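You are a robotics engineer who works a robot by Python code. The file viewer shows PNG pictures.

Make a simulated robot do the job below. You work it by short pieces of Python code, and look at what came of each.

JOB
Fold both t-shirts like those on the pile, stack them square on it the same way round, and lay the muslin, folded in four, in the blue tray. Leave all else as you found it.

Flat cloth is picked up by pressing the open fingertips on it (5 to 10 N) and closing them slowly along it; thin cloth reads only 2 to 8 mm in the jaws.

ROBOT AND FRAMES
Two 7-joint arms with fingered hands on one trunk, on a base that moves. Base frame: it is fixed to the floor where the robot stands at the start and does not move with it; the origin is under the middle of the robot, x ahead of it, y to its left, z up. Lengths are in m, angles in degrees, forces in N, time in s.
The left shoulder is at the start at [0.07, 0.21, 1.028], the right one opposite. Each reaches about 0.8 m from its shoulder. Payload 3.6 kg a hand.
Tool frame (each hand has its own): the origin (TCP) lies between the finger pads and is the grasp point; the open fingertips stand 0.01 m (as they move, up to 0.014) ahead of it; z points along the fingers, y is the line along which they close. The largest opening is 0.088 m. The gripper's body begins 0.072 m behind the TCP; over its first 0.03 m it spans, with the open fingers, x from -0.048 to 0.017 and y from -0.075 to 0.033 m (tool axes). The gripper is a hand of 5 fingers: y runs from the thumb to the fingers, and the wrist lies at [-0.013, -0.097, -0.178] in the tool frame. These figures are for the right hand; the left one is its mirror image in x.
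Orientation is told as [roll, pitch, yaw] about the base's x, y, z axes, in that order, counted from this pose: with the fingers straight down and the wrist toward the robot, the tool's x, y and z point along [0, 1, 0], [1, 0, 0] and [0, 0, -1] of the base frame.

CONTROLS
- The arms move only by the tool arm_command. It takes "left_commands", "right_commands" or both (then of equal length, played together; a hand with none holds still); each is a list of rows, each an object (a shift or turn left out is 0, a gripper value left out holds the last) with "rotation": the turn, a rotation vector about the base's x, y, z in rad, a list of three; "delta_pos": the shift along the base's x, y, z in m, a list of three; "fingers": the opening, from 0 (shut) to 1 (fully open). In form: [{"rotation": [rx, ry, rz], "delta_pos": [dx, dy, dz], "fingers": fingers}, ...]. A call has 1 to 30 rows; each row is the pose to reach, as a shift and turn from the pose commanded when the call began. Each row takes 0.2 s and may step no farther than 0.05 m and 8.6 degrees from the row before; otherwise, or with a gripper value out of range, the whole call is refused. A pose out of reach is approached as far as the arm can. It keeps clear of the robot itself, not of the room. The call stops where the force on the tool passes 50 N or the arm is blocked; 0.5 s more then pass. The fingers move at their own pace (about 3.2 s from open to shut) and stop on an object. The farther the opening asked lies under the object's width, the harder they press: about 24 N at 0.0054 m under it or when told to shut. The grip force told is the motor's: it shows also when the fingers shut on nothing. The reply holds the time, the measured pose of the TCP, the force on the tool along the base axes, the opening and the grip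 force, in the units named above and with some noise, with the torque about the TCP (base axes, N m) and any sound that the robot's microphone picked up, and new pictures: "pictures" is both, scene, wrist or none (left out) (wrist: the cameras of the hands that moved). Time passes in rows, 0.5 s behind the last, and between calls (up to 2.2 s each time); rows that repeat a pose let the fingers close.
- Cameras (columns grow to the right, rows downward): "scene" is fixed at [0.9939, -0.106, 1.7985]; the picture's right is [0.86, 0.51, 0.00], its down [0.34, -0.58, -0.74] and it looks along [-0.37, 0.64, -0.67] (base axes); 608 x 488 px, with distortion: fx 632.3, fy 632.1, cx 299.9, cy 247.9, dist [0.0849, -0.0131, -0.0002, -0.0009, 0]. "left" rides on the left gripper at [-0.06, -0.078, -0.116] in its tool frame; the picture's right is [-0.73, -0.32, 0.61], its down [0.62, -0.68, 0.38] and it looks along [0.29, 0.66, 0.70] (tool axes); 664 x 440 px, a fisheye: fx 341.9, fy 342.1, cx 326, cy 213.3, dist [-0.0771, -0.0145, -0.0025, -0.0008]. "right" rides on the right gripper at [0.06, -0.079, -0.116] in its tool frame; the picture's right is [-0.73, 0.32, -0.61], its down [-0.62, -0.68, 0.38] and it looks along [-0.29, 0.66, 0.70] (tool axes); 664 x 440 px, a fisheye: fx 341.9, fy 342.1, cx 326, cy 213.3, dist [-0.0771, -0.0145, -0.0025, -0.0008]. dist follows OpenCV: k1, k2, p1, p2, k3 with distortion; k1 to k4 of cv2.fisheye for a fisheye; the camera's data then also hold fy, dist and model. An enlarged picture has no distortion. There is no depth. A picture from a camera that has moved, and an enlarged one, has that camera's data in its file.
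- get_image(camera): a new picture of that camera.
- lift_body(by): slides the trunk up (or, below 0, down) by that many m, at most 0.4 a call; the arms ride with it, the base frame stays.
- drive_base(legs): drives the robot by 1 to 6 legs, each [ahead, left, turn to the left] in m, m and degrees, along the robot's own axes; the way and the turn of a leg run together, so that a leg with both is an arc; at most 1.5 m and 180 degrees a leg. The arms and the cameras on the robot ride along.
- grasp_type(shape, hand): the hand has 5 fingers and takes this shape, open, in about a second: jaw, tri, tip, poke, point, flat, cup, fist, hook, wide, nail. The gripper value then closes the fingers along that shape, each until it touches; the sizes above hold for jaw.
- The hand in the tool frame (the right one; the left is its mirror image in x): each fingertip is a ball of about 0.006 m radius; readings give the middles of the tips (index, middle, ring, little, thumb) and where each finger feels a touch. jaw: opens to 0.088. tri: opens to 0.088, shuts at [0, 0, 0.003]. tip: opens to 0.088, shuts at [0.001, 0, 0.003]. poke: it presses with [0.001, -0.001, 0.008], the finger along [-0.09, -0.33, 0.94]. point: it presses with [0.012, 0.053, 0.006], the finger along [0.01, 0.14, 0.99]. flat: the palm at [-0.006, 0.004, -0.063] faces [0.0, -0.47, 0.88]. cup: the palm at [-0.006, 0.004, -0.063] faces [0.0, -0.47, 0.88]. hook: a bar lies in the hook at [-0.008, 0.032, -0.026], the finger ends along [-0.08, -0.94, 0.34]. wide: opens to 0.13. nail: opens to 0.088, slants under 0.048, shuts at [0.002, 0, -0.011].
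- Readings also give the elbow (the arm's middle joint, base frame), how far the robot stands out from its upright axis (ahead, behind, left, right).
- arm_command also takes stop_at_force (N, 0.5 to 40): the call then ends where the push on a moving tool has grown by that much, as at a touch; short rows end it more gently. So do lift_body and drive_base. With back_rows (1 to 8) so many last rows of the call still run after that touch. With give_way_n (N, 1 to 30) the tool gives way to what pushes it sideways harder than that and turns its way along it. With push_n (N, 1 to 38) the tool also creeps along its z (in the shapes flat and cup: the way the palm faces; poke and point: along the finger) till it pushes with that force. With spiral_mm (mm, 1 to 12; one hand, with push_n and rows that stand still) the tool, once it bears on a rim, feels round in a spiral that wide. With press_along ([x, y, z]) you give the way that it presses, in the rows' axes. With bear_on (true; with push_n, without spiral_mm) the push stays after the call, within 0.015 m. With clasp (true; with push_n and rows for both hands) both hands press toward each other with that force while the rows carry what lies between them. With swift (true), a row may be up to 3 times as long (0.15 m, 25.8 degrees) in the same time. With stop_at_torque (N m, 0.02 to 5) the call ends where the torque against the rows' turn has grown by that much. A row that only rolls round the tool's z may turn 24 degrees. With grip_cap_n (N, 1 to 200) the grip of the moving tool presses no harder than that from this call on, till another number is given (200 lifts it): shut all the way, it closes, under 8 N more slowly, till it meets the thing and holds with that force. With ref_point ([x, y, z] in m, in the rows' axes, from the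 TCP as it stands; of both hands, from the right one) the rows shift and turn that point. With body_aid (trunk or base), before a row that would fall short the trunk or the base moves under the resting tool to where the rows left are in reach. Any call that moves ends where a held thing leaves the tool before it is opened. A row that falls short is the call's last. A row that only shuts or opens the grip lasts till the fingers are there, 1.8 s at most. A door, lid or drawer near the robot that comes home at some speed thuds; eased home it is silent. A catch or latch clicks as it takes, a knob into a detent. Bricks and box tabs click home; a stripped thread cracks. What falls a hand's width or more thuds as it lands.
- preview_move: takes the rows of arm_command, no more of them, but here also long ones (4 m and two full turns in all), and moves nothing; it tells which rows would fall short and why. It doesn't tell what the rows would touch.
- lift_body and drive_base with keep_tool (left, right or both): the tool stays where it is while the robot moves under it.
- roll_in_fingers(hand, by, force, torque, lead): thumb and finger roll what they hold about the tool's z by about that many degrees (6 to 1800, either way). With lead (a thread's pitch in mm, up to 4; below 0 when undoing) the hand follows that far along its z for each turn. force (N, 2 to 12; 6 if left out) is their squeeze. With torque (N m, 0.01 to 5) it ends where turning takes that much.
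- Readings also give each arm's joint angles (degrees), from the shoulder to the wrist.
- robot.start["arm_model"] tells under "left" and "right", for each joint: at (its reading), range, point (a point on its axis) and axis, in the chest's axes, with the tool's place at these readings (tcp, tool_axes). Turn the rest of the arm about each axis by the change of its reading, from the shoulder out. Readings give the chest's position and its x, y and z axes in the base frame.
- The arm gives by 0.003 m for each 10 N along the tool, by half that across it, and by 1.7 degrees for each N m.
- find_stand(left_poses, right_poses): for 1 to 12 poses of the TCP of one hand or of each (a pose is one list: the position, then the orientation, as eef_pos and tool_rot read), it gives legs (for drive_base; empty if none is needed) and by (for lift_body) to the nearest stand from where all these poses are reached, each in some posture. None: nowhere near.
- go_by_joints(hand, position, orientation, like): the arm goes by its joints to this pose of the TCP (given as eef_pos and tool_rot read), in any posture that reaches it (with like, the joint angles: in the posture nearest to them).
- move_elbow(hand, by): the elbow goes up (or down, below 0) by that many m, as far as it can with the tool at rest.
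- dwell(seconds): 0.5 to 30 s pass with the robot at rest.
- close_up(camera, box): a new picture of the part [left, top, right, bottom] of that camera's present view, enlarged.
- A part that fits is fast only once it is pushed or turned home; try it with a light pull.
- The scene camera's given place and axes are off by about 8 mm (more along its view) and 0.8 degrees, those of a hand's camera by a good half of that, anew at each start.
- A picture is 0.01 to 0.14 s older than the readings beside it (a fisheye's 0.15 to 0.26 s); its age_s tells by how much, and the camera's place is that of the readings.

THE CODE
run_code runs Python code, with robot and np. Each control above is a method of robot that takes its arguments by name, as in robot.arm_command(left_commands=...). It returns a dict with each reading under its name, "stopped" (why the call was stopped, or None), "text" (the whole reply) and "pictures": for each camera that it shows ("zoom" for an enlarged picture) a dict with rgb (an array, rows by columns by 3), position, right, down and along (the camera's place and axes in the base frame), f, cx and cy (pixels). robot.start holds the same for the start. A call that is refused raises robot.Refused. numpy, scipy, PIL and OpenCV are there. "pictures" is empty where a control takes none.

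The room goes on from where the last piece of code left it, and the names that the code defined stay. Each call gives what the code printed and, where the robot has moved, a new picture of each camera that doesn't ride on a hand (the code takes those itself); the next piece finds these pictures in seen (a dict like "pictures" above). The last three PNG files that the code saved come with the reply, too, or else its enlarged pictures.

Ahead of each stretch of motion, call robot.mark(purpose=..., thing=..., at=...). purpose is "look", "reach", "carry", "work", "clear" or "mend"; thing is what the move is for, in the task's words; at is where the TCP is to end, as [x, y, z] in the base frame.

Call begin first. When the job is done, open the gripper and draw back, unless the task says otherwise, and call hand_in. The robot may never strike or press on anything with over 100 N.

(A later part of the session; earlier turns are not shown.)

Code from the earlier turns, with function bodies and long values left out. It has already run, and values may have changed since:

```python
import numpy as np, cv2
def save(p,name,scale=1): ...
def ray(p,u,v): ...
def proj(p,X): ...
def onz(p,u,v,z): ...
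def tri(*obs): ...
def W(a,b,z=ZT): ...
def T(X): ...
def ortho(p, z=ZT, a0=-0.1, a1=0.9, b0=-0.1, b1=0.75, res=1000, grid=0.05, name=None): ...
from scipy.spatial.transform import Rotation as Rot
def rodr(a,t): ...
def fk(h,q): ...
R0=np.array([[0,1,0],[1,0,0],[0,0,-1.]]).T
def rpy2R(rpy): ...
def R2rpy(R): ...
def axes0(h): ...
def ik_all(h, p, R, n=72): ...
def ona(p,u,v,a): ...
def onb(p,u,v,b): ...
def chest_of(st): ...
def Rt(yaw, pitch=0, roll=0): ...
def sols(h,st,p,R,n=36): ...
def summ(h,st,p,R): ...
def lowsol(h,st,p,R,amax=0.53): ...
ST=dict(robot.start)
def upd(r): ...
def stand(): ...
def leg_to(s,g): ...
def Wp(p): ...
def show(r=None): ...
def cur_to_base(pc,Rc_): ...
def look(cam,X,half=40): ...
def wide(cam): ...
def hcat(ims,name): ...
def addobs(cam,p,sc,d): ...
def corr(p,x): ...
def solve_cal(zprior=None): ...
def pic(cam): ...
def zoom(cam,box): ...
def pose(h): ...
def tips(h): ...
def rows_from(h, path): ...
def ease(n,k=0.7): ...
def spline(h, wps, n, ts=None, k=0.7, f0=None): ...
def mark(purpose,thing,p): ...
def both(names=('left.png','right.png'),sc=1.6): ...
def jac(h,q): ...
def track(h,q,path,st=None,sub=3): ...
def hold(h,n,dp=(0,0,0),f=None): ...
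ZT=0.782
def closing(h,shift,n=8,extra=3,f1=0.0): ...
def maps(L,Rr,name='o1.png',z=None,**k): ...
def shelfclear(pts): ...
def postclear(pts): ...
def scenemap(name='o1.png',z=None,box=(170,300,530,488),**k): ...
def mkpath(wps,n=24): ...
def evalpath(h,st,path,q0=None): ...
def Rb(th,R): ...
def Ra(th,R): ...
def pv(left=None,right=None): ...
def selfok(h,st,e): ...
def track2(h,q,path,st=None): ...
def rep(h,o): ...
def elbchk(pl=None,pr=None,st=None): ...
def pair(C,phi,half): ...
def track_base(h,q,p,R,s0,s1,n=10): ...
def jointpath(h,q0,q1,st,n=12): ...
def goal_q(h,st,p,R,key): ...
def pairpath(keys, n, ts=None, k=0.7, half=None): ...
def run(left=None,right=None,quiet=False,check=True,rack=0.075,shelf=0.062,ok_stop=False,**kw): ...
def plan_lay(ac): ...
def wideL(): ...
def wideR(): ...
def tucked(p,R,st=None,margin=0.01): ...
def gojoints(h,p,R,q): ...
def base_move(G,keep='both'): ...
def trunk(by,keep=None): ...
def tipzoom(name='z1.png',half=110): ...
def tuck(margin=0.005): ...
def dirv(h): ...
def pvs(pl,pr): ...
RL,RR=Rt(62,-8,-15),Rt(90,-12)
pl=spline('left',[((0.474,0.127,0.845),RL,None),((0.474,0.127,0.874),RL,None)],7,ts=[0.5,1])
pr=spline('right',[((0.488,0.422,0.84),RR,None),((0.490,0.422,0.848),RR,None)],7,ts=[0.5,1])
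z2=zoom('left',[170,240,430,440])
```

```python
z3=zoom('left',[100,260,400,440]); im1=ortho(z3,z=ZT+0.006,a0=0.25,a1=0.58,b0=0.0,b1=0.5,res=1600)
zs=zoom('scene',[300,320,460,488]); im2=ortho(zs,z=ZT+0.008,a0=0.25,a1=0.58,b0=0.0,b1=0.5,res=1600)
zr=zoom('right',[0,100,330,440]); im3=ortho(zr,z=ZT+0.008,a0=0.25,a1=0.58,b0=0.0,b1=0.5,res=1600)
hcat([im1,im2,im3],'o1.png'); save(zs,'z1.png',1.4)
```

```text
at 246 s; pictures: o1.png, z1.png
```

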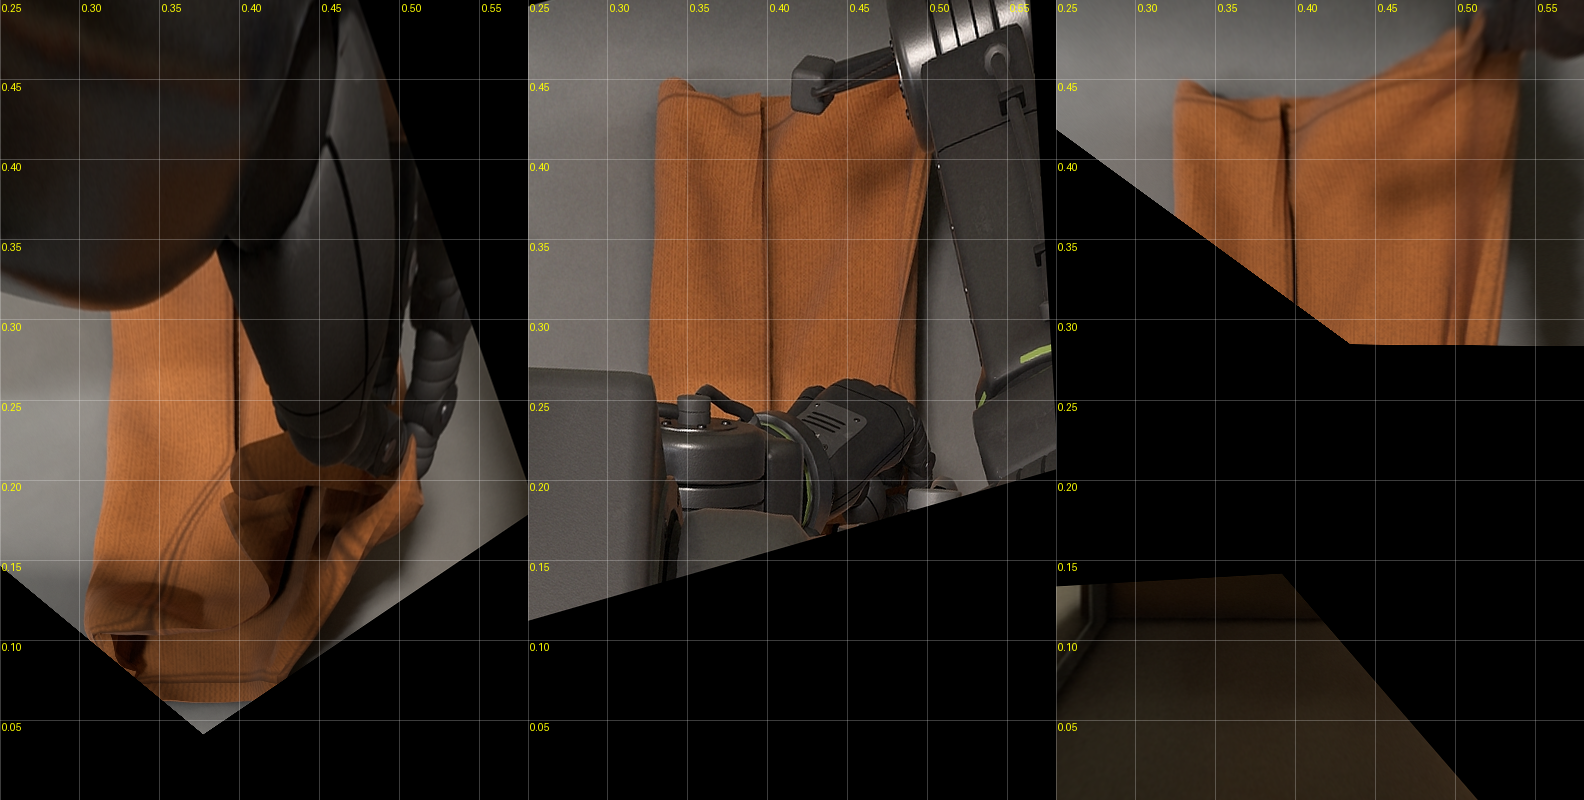

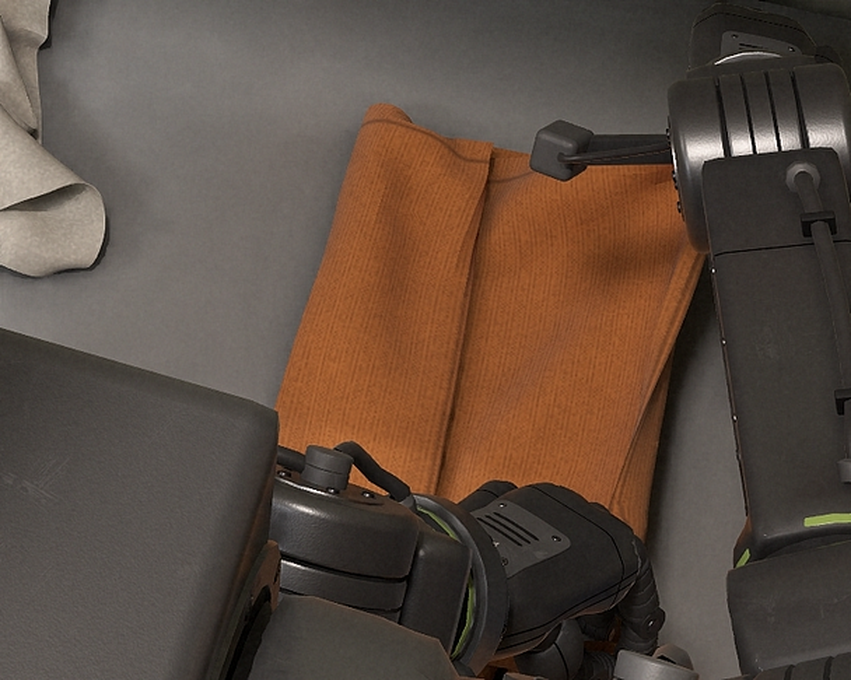

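```python
for ro in (8,3,0):
    pl=spline('left',[((0.442,0.125,0.866),Rt(68,-7,-4+ro/3),None),((0.412,0.123,0.843),Rt(72,-6,ro*0.6),None),((0.390,0.122,0.822),Rt(75,-6,ro),None)],11,ts=[0.38,0.72,1])
    pr=spline('right',[((0.470,0.422,0.845),Rt(90,-12),None),((0.448,0.422,0.830),Rt(90,-12),None),((0.430,0.422,0.812),Rt(90,-12),None)],11,ts=[0.38,0.72,1])
    t=pvs(pl,pr); print(ro,t)
    if 'short' not in t: break
mark('work','orange t-shirt: fold the right side in',(0.390,0.122,0.822))
r=run(left=pl,right=pr)
L,Rr=both()
z3=zoom('left',[200,200,500,440]); im1=ortho(z3,z=ZT+0.008,a0=0.25,a1=0.58,b0=0.0,b1=0.5,res=1600)
zs=zoom('scene',[300,320,460,488]); im2=ortho(zs,z=ZT+0.008,a0=0.25,a1=0.58,b0=0.0,b1=0.5,res=1600)
zr=zoom('right',[100,150,400,440]); im3=ortho(zr,z=ZT+0.008,a0=0.25,a1=0.58,b0=0.0,b1=0.5,res=1600)
hcat([im1,im2,im3],'o1.png')
```

```text
8 every row is in reach
stopped: None t 248.7
left [0.3899 0.1219 0.8222] [ 7.7 -5.8 74.8] F [-0.2  1.9  0.4] w 0.0005 g 23.9 elb [ 0.08 -0.04  1.01] q [ 20  -3 -80  84 -23 -81  68]
right [0.4301 0.4214 0.8124] [ -0.1 -12.1  90.1] F [ 0.6 -1.8  0.1] w 0.0005 g 24.1 elb [0.5  0.01 1.05] q [ 32   9 -28  52   3 -32  25]
stand [ 0.243 -0.229 87.8    1.297] out [0.69, 0.27, 0.27, 0.32]
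at 249 s; pictures: scene, left.png, right.png, o1.png
```

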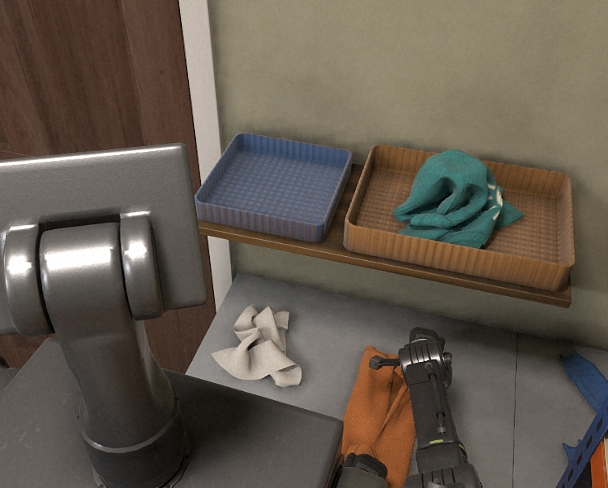

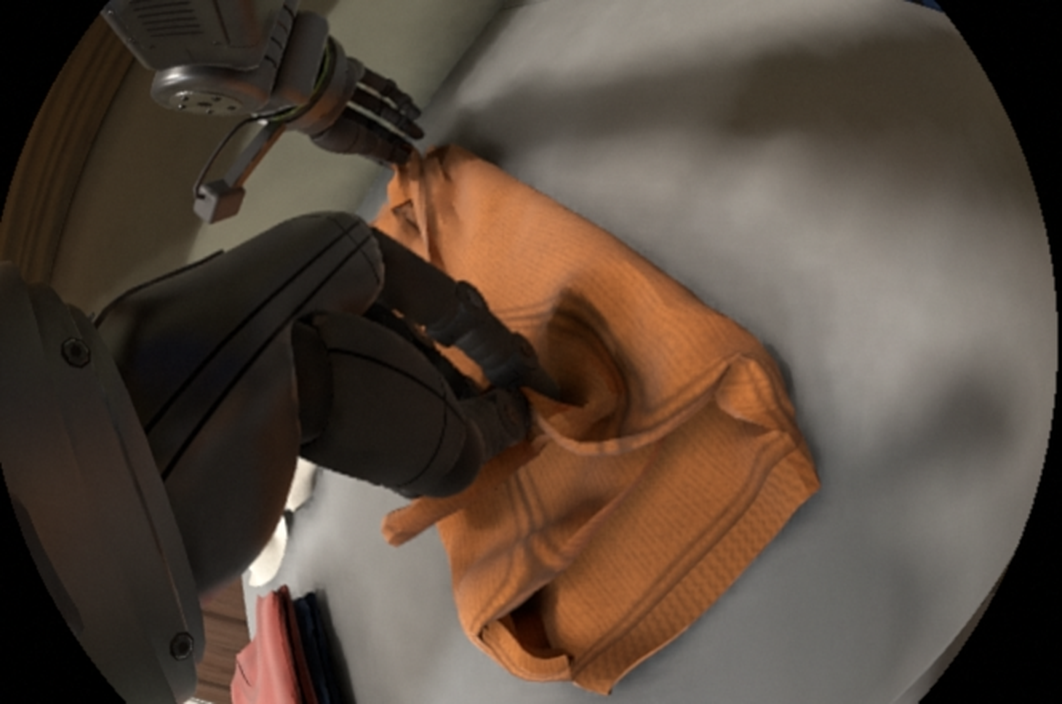

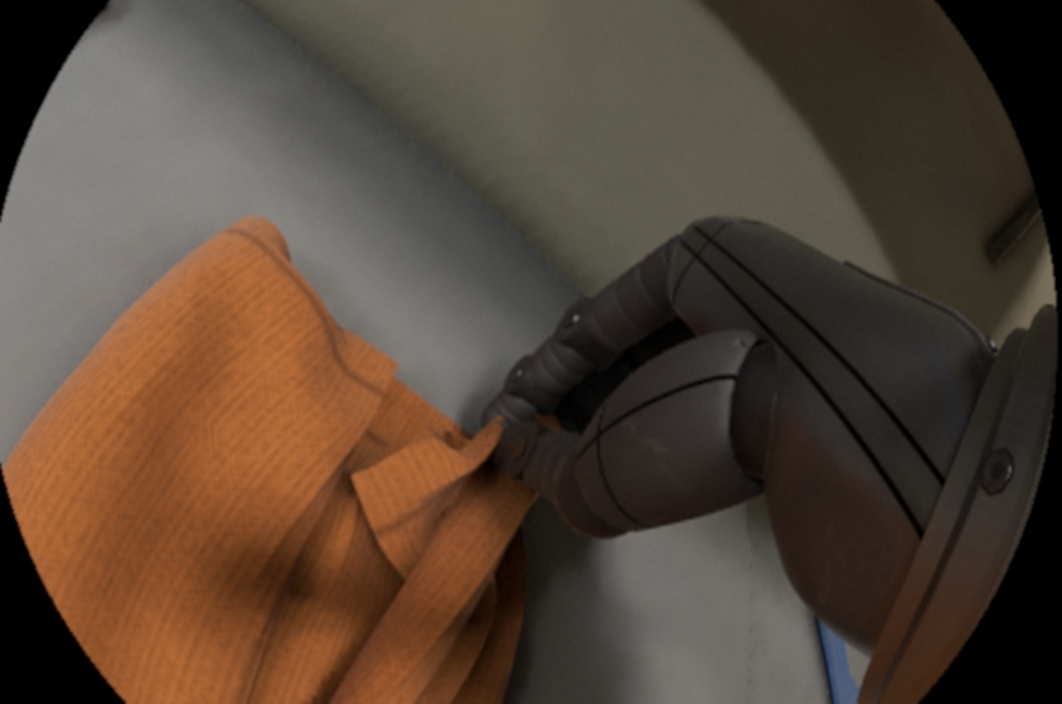

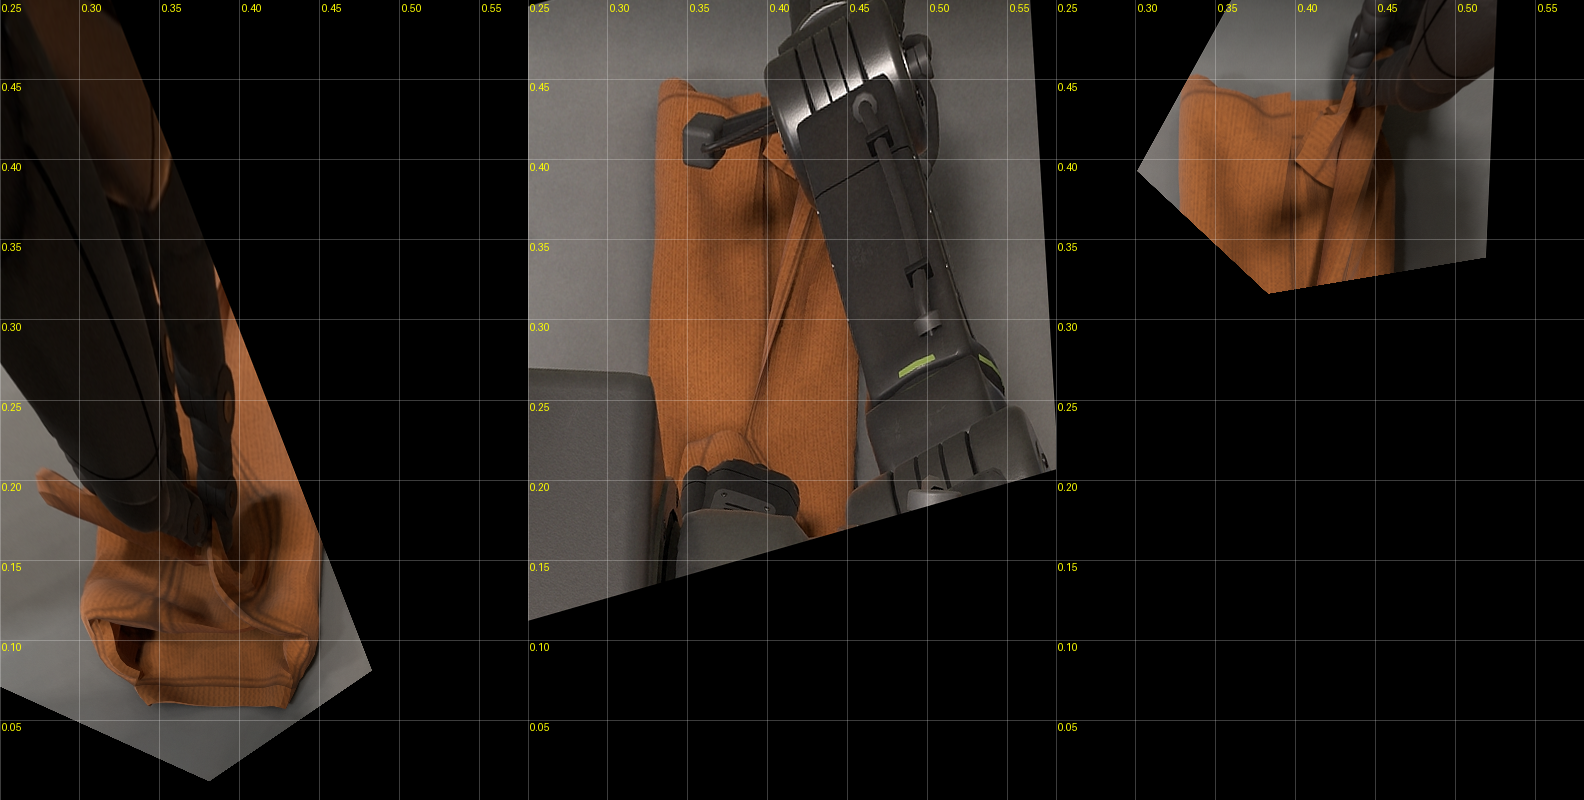

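```python
for RL,RR in [(Rt(70,-6,2),Rt(88,-12)),(Rt(66,-6,-3),Rt(88,-12))]:
    pl=spline('left',[((0.408,0.124,0.829),None,None),((0.426,0.125,0.824),RL,None)],7)
    pr=spline('right',[((0.455,0.421,0.820),None,None),((0.482,0.421,0.813),RR,None)],7)
    t=pvs(pl,pr); print(t)
    if 'short' not in t: break
mark('mend','orange t-shirt: ease the right fold out to its line',(0.426,0.125,0.824))
r=run(left=pl,right=pr)
def look3(z=ZT+0.008,a0=0.25,a1=0.58,b0=0.0,b1=0.5,res=1600):
    L,Rr=both()
    z3=zoom('left',[200,140,500,440]); im1=ortho(z3,z=z,a0=a0,a1=a1,b0=b0,b1=b1,res=res)
    zs=zoom('scene',[290,318,460,488]); im2=ortho(zs,z=z,a0=a0,a1=a1,b0=b0,b1=b1,res=res)
    zr=zoom('right',[100,140,400,440]); im3=ortho(zr,z=z,a0=a0,a1=a1,b0=b0,b1=b1,res=res)
    hcat([im1,im2,im3],'o1.png'); return L,Rr,z3,zs,zr
V=look3()
```

```text
left hand would fall short: row 3 (row 3: the arm would meet the robot's body; short by 0.007 m and 1.0 degrees; another posture of the arm reaches the last pose; with bo
every row is in reach
stopped: None t 250.8
left [0.4261 0.1257 0.8241] [-3.  -6.1 66.2] F [ 0.5  1.  -0.5] w 0.0003 g 24.0 elb [ 0.07 -0.02  1.02] q [ 26  -1 -82  85 -13 -67  69]
right [0.4817 0.4213 0.8127] [  0.2 -11.9  88.1] F [ 0.8 -1.7  0.2] w 0.0005 g 23.8 elb [0.52 0.01 1.06] q [ 32  14 -27  52   9 -30  22]
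stand [ 0.243 -0.229 87.8    1.296] out [0.7, 0.27, 0.27, 0.34]
at 251 s; pictures: scene, left.png, right.png, o1.png
```

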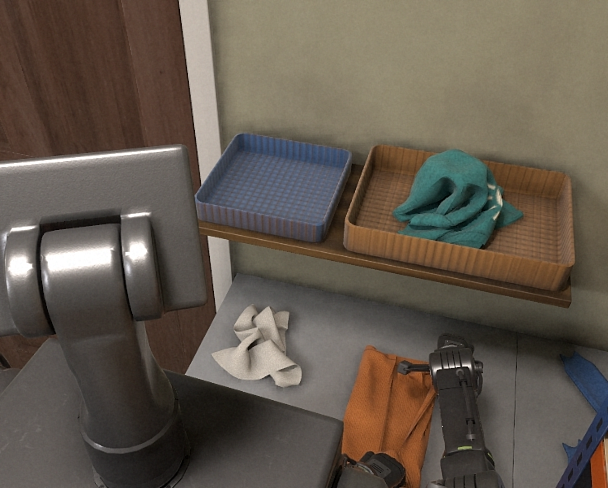

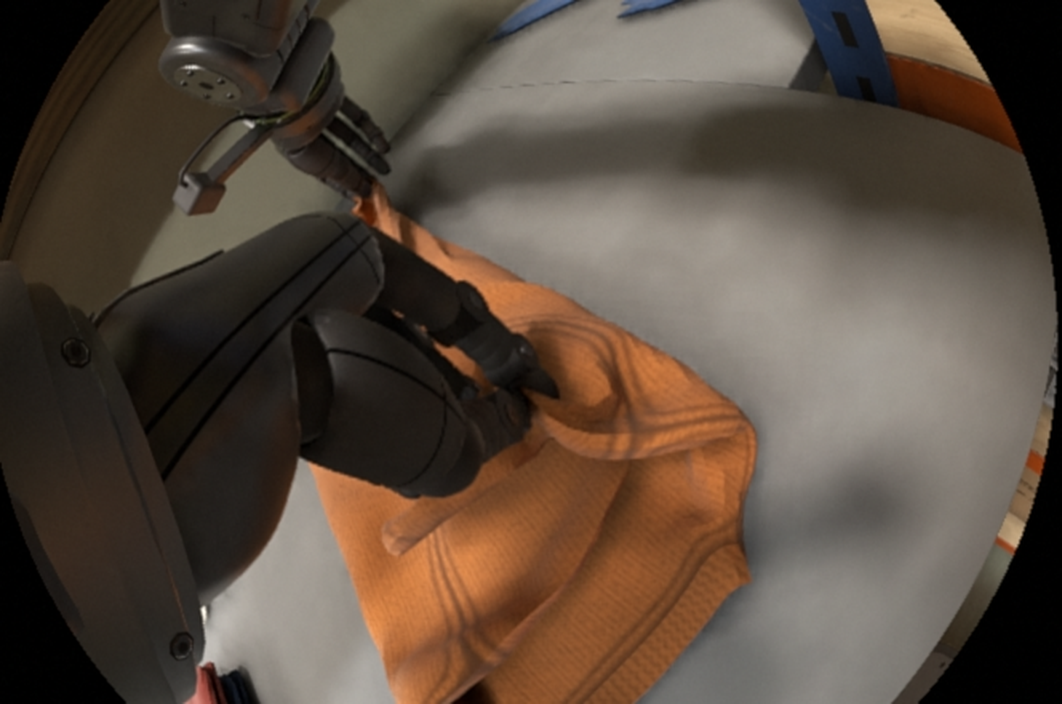

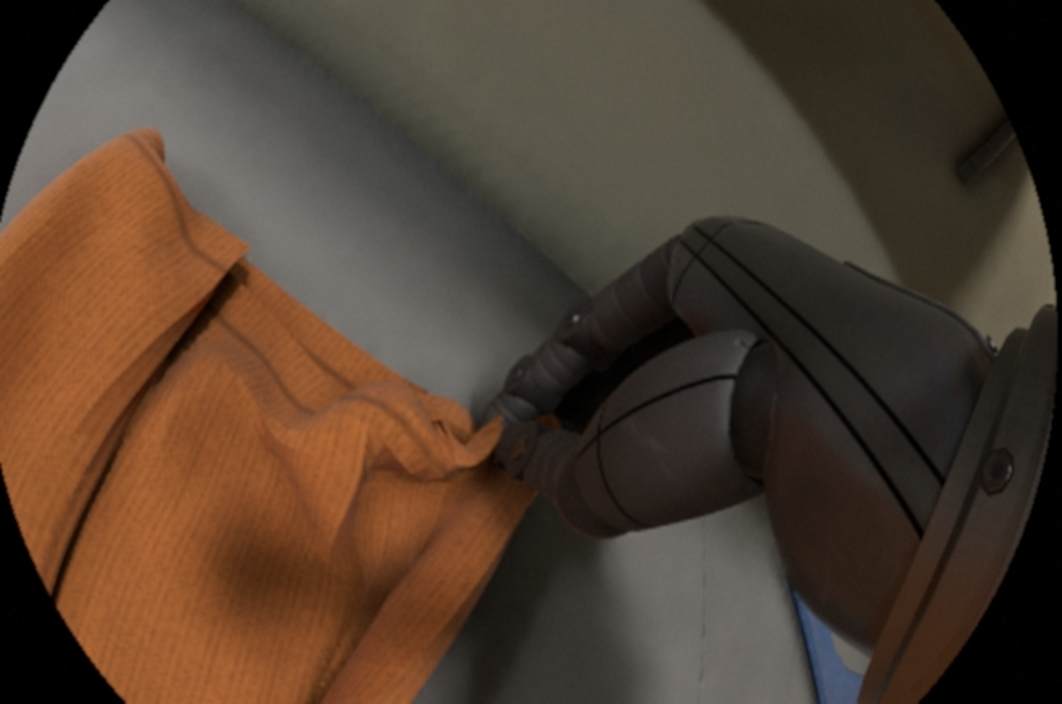

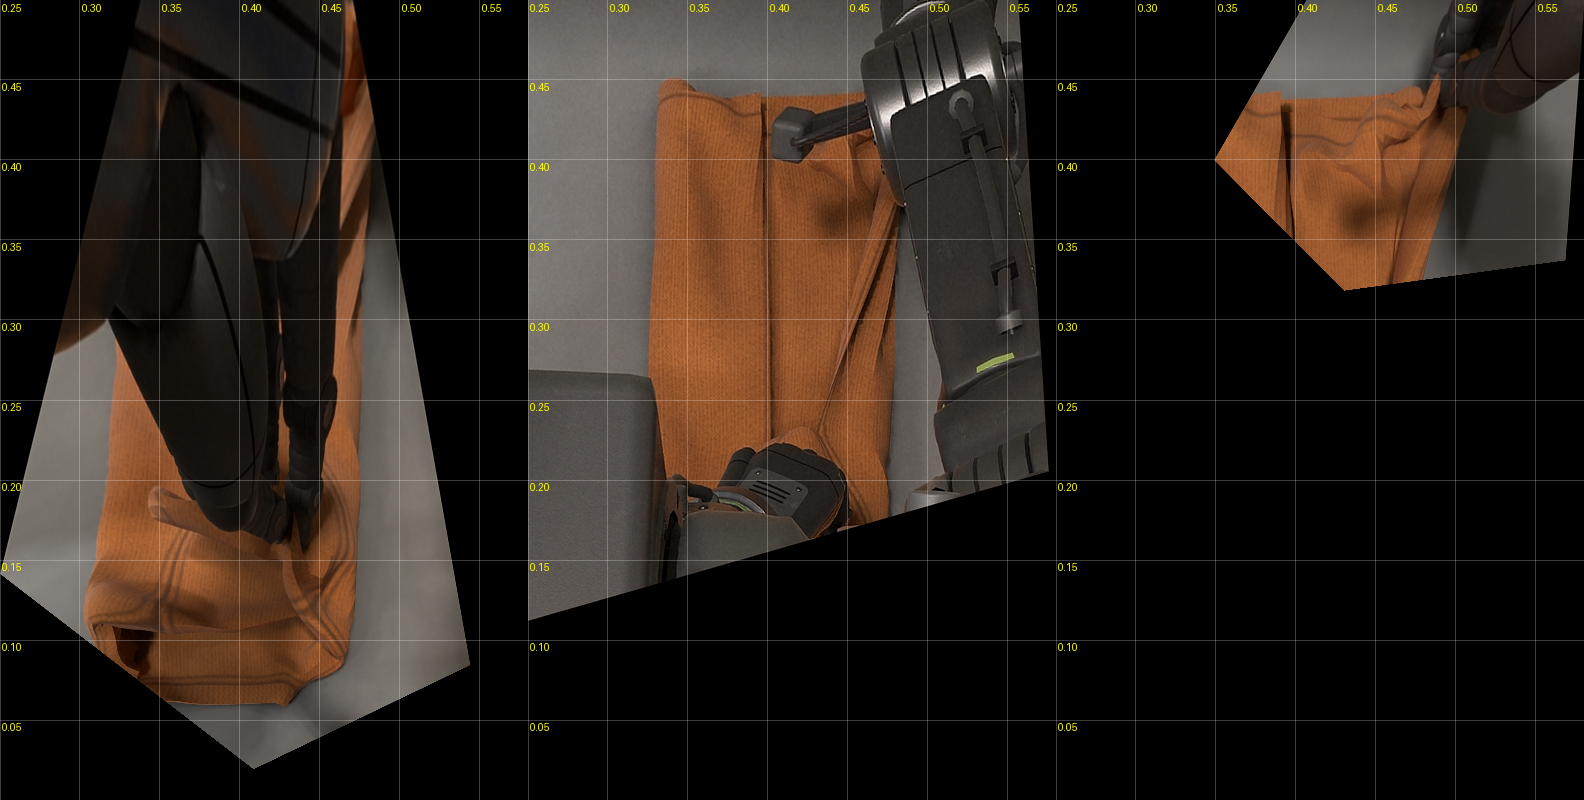

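```python
z1=zoom('right',[150,190,380,440]); save(z1,'z1.png',1.3)
z2=zoom('scene',[370,340,460,470]); save(z2,'z2.png',1.5)
z3=zoom('left',[190,90,370,240]); save(z3,'z3.png',1.3)
```

```text
at 251 s; pictures: z1.png, z2.png, z3.png
```

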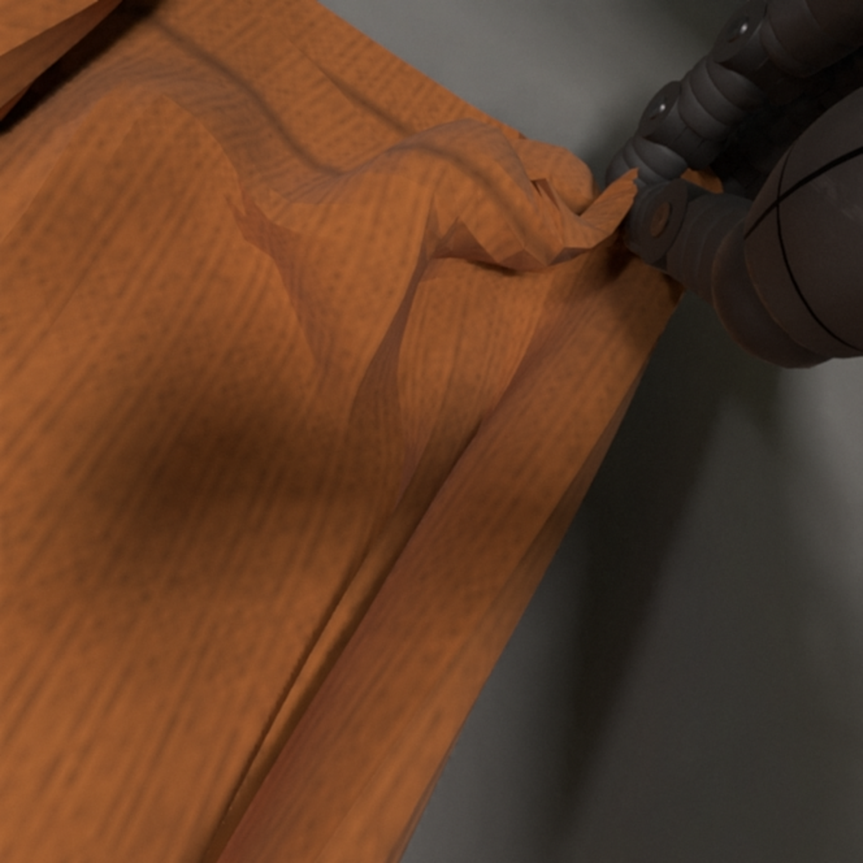

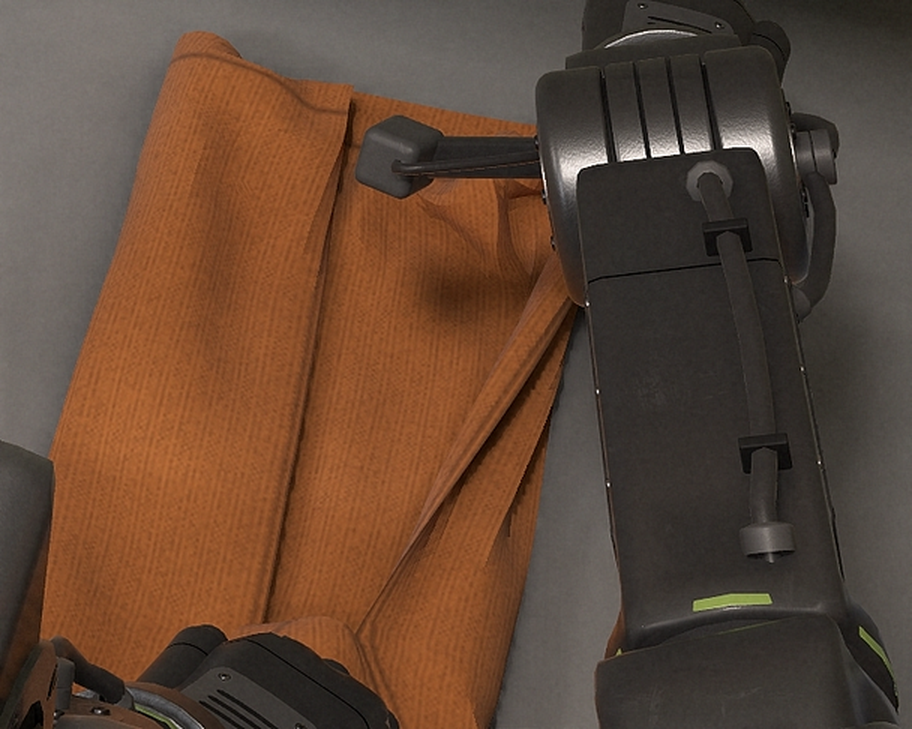

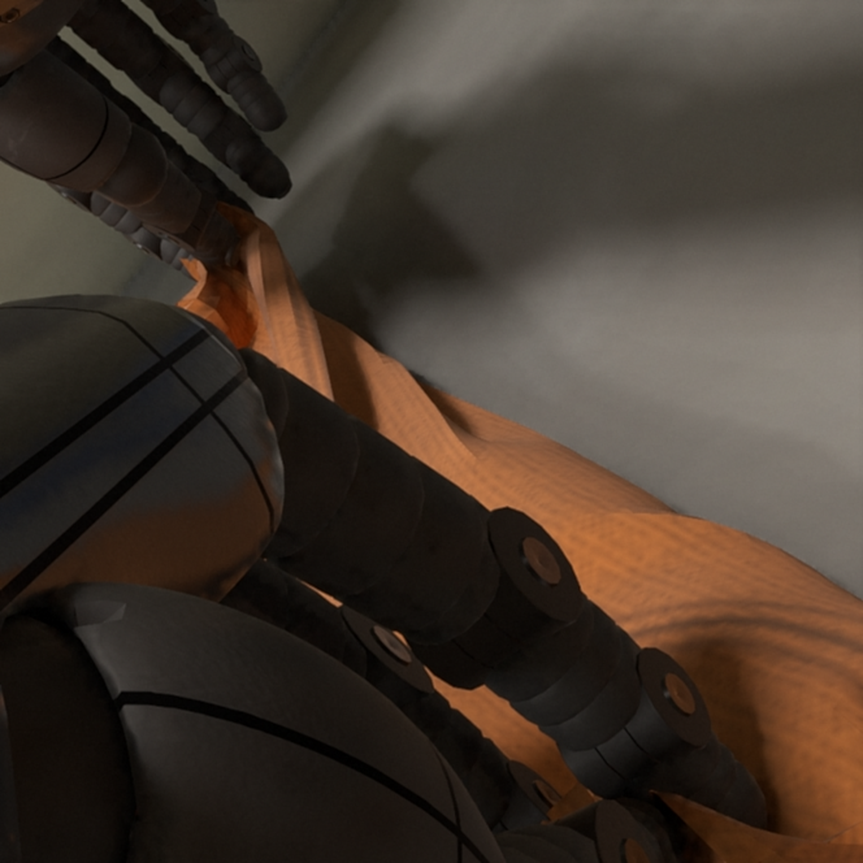

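```python
pr=spline('right',[((0.538,0.403,0.812),Rt(76,-12),None)],7)
o=track2('right',ST['right_joint angles'],pr); rep('right',o)
print(pvs(None,pr))
mark('mend','orange t-shirt: draw the pleats out of the hem',(0.538,0.403,0.812))
r=run(right=pr)
V=look3()
```

```text
right shelf 0.140 rack 0.092 q6 -35 q4 51..57 flags [] end [ 27  15 -19  57  -4 -35  34] [ 0.53 -0.01  1.04]
every row is in reach
stopped: None t 252.7
left [0.4261 0.1257 0.824 ] [-3.  -6.1 66.2] F [ 0.5  1.2 -0.2] w 0.0003 g 24.2 elb [ 0.07 -0.02  1.02] q [ 26  -1 -82  85 -13 -67  69]
right [0.5378 0.4026 0.8117] [ -0.3 -12.   76. ] F [-0.7 -1.7 -0.1] w 0.0005 g 24.0 elb [ 0.53 -0.01  1.04] q [ 27  15 -19  58  -4 -36  34]
stand [ 0.243 -0.229 87.8    1.296] out [0.68, 0.27, 0.27, 0.35]
at 253 s; pictures: scene, left.png, right.png, o1.png
```

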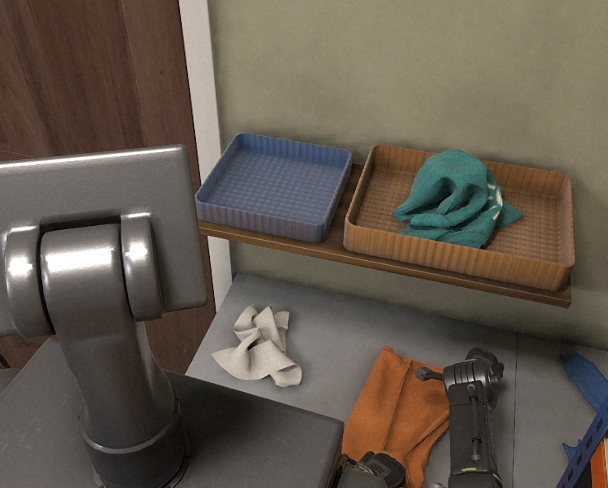

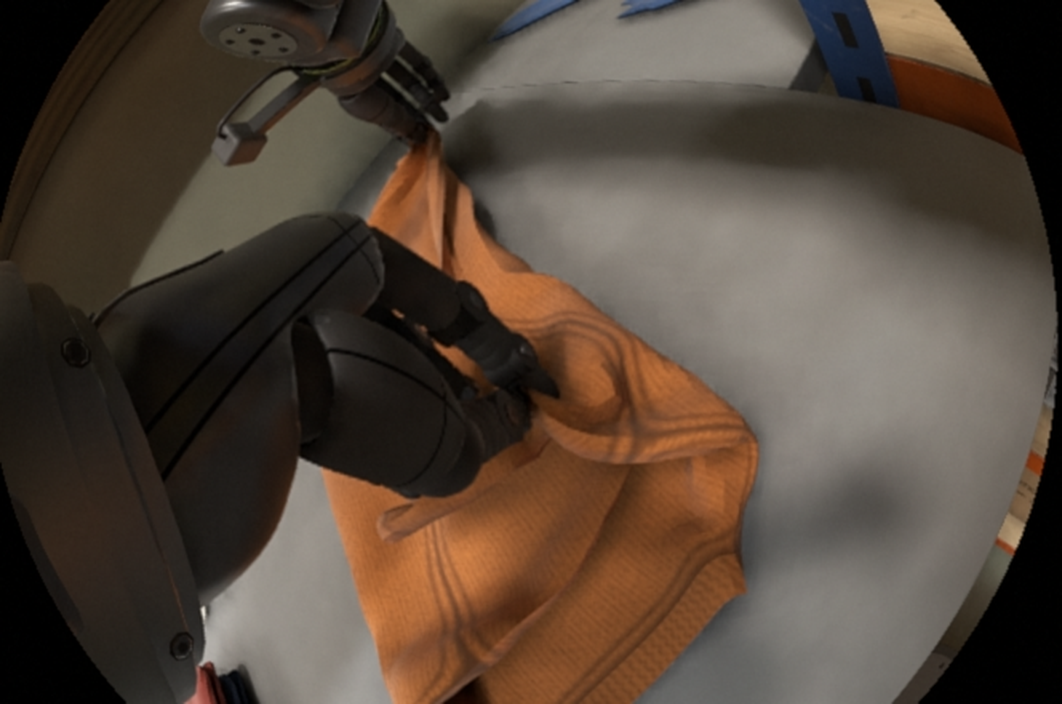

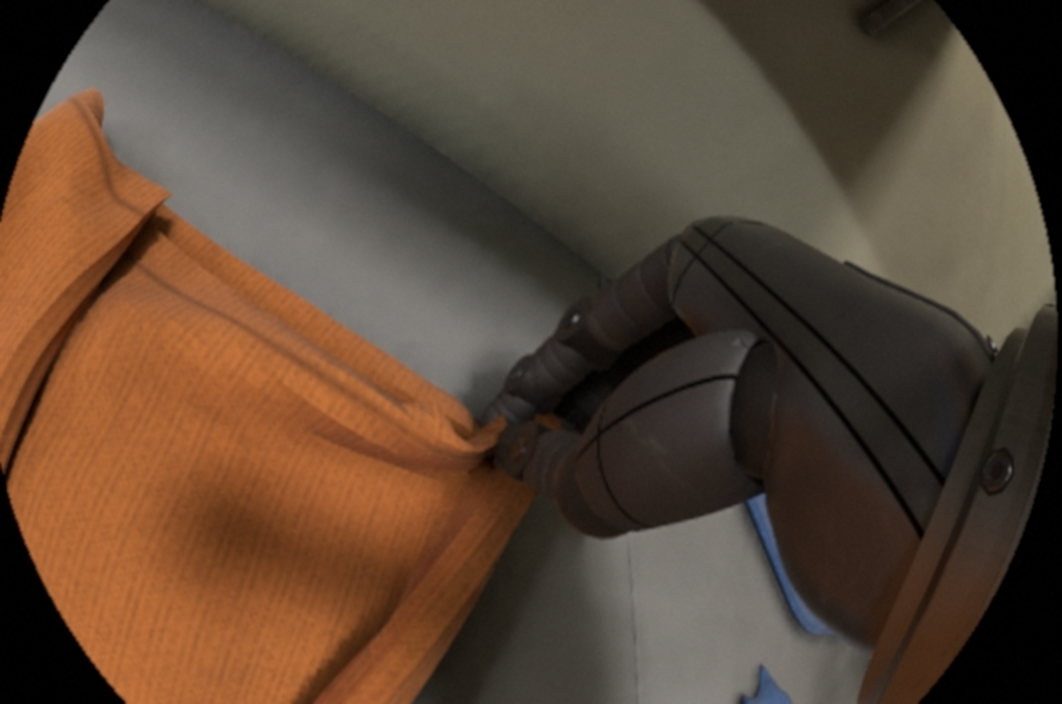

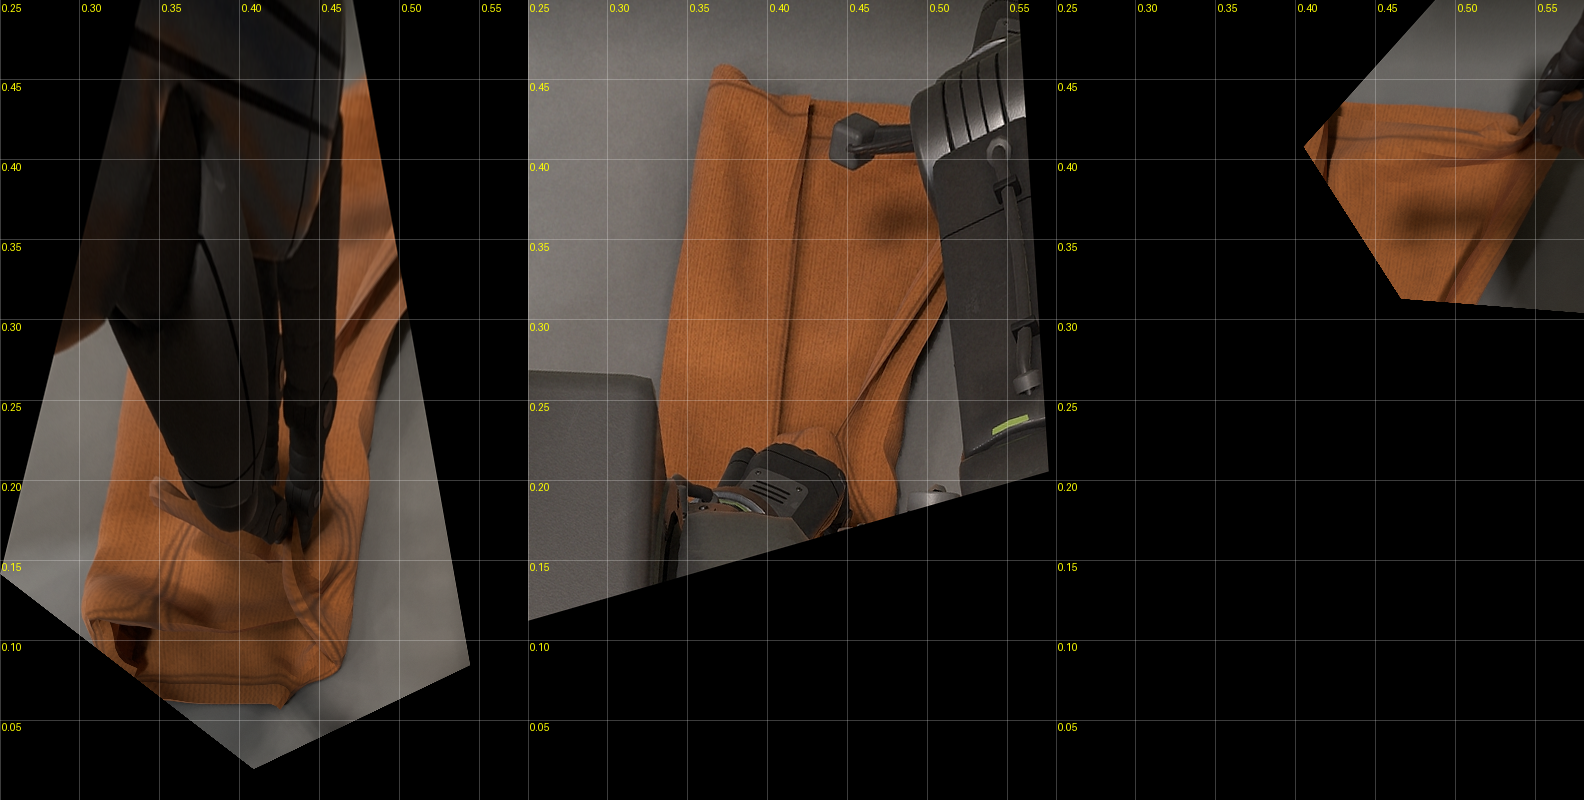

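```python
R=Rt(72,-12)
pr=[(np.array(p),R_,f) for p,R_,f in [((0.538,0.403,0.809),None,0.08),((0.539,0.403,0.807),None,0.18),((0.541,0.402,0.807),None,0.3),((0.545,0.401,0.807),None,0.42),((0.551,0.400,0.809),Rt(74,-12),0.45),((0.556,0.398,0.816),Rt(72,-12),0.45),((0.558,0.395,0.830),Rt(68,-12),0.45),((0.556,0.392,0.846),Rt(63,-12),0.45),((0.553,0.390,0.857),Rt(59,-12),0.45),((0.552,0.389,0.860),Rt(57,-12),0.45)]]
o=track2('right',ST['right_joint angles'],[(p,pose('right')[1] if R_ is None else R_,f) for p,R_,f in pr]); rep('right',o)
print(pvs(None,pr))
mark('mend','orange t-shirt: let go of the tuck at the hem corner',(0.552,0.389,0.86))
r=run(right=pr)
V=look3(a0=0.28,a1=0.62)
```

```text
right shelf 0.105 rack 0.086 q6 -55 q4 55..70 flags [] end [ 24  10 -12  70 -21 -55  49] [ 0.51 -0.02  1.03]
every row is in reach
stopped: None t 255.4
left [0.4261 0.1255 0.824 ] [-3.  -6.1 66.2] F [ 0.1  0.3 -0.2] w 0.0003 g 23.4 elb [ 0.07 -0.02  1.02] q [ 26  -1 -83  84 -13 -67  69]
right [0.5524 0.389  0.86  ] [  0.  -12.1  57.1] F [ 0.4 -1.1 -0.3] w 0.0394 g 0.0 elb [ 0.52 -0.02  1.03] q [ 24  12 -15  70 -19 -56  51]
stand [ 0.243 -0.229 87.8    1.297] out [0.67, 0.27, 0.27, 0.34]
at 257 s; pictures: scene, left.png, right.png, o1.png
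```

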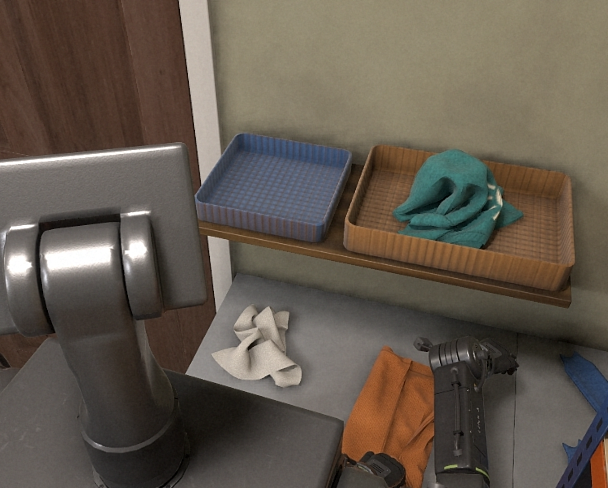

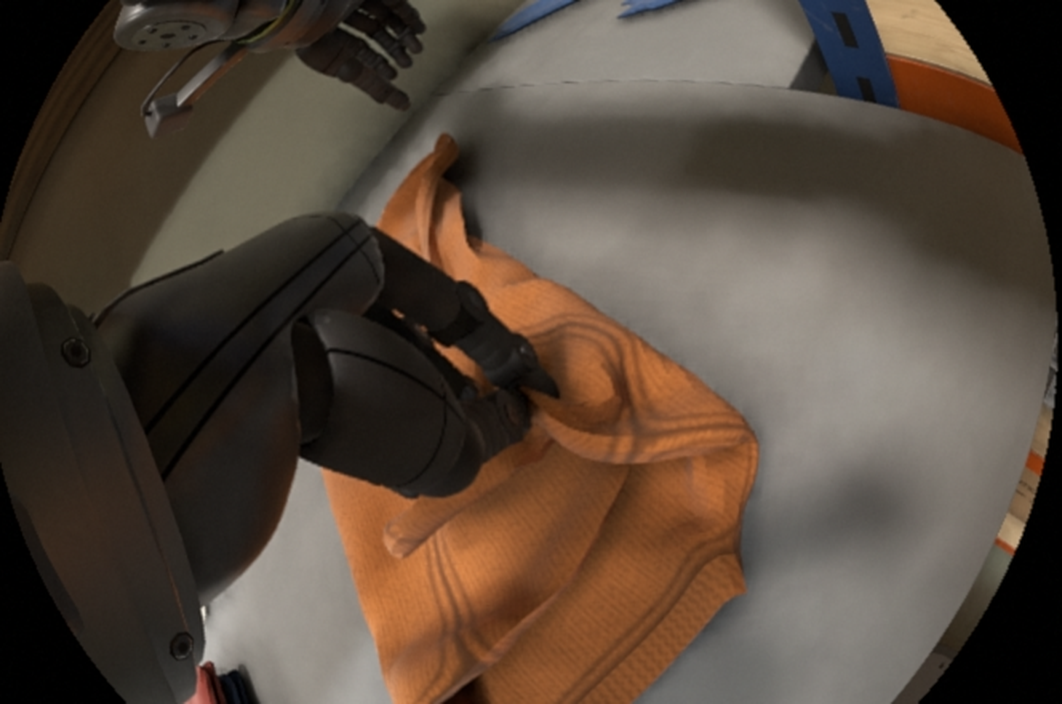

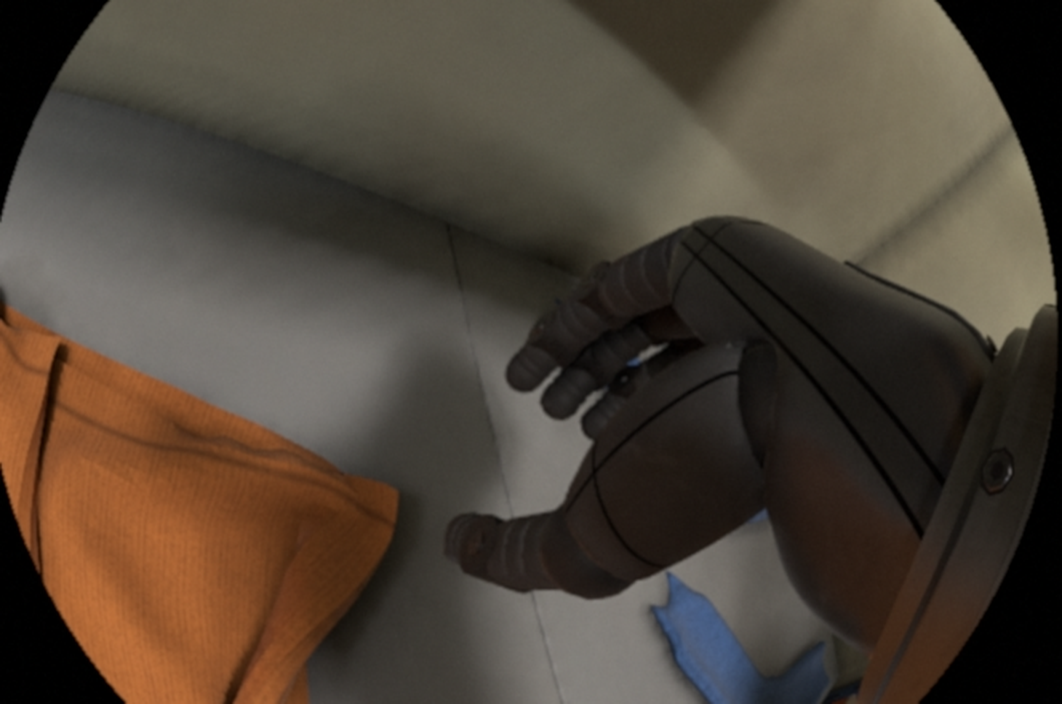

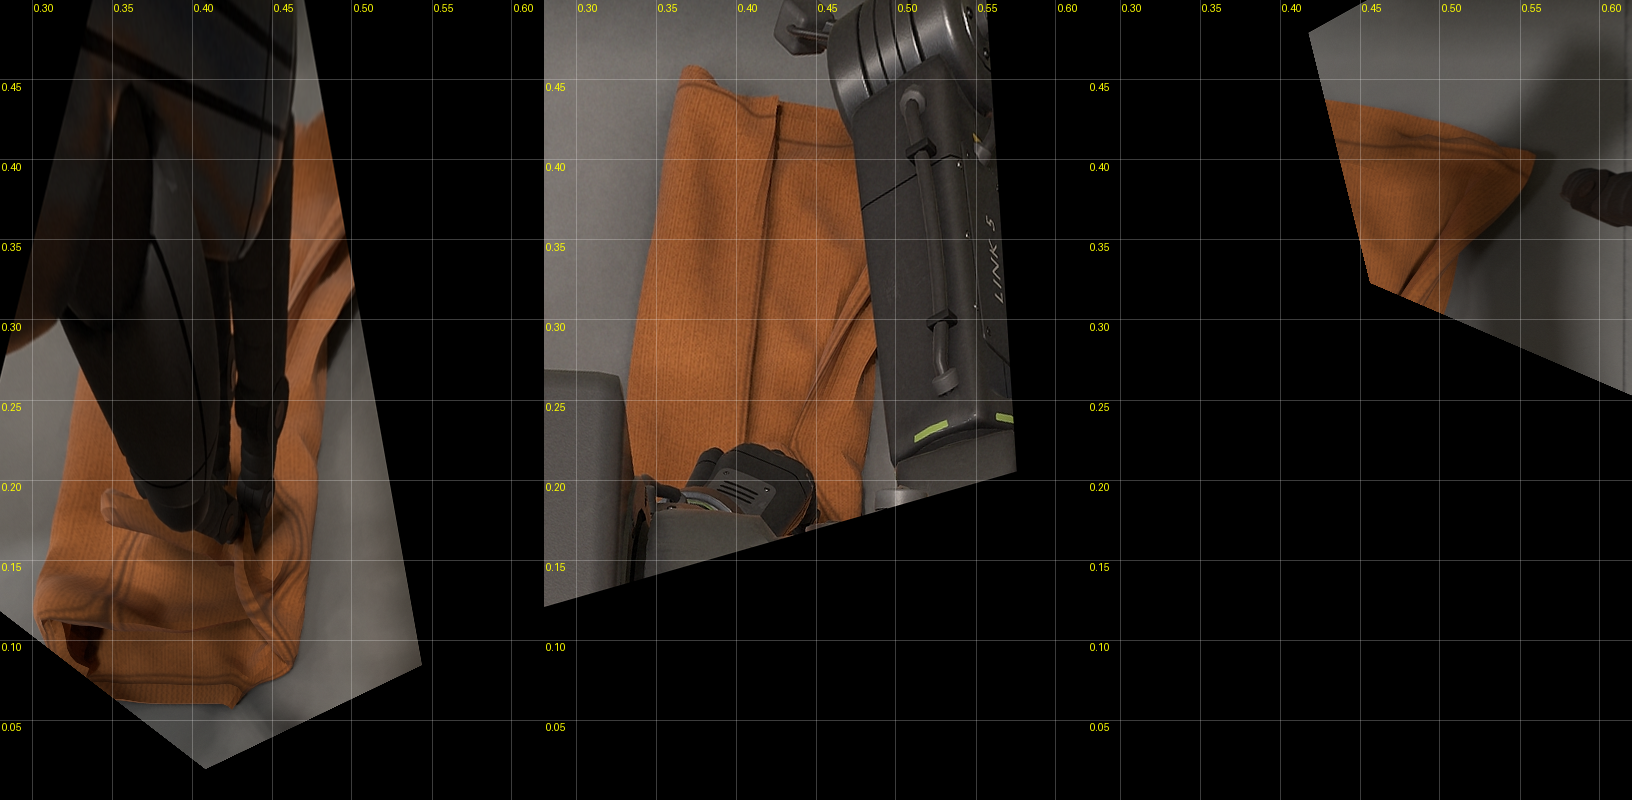

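```python
z1=zoom('right',[110,260,290,440]); save(z1,'z1.png',1.3)
z3=zoom('left',[230,70,350,190]); save(z3,'z3.png',1.2)
```

```text
at 257 s; pictures: z1.png, z3.png
```

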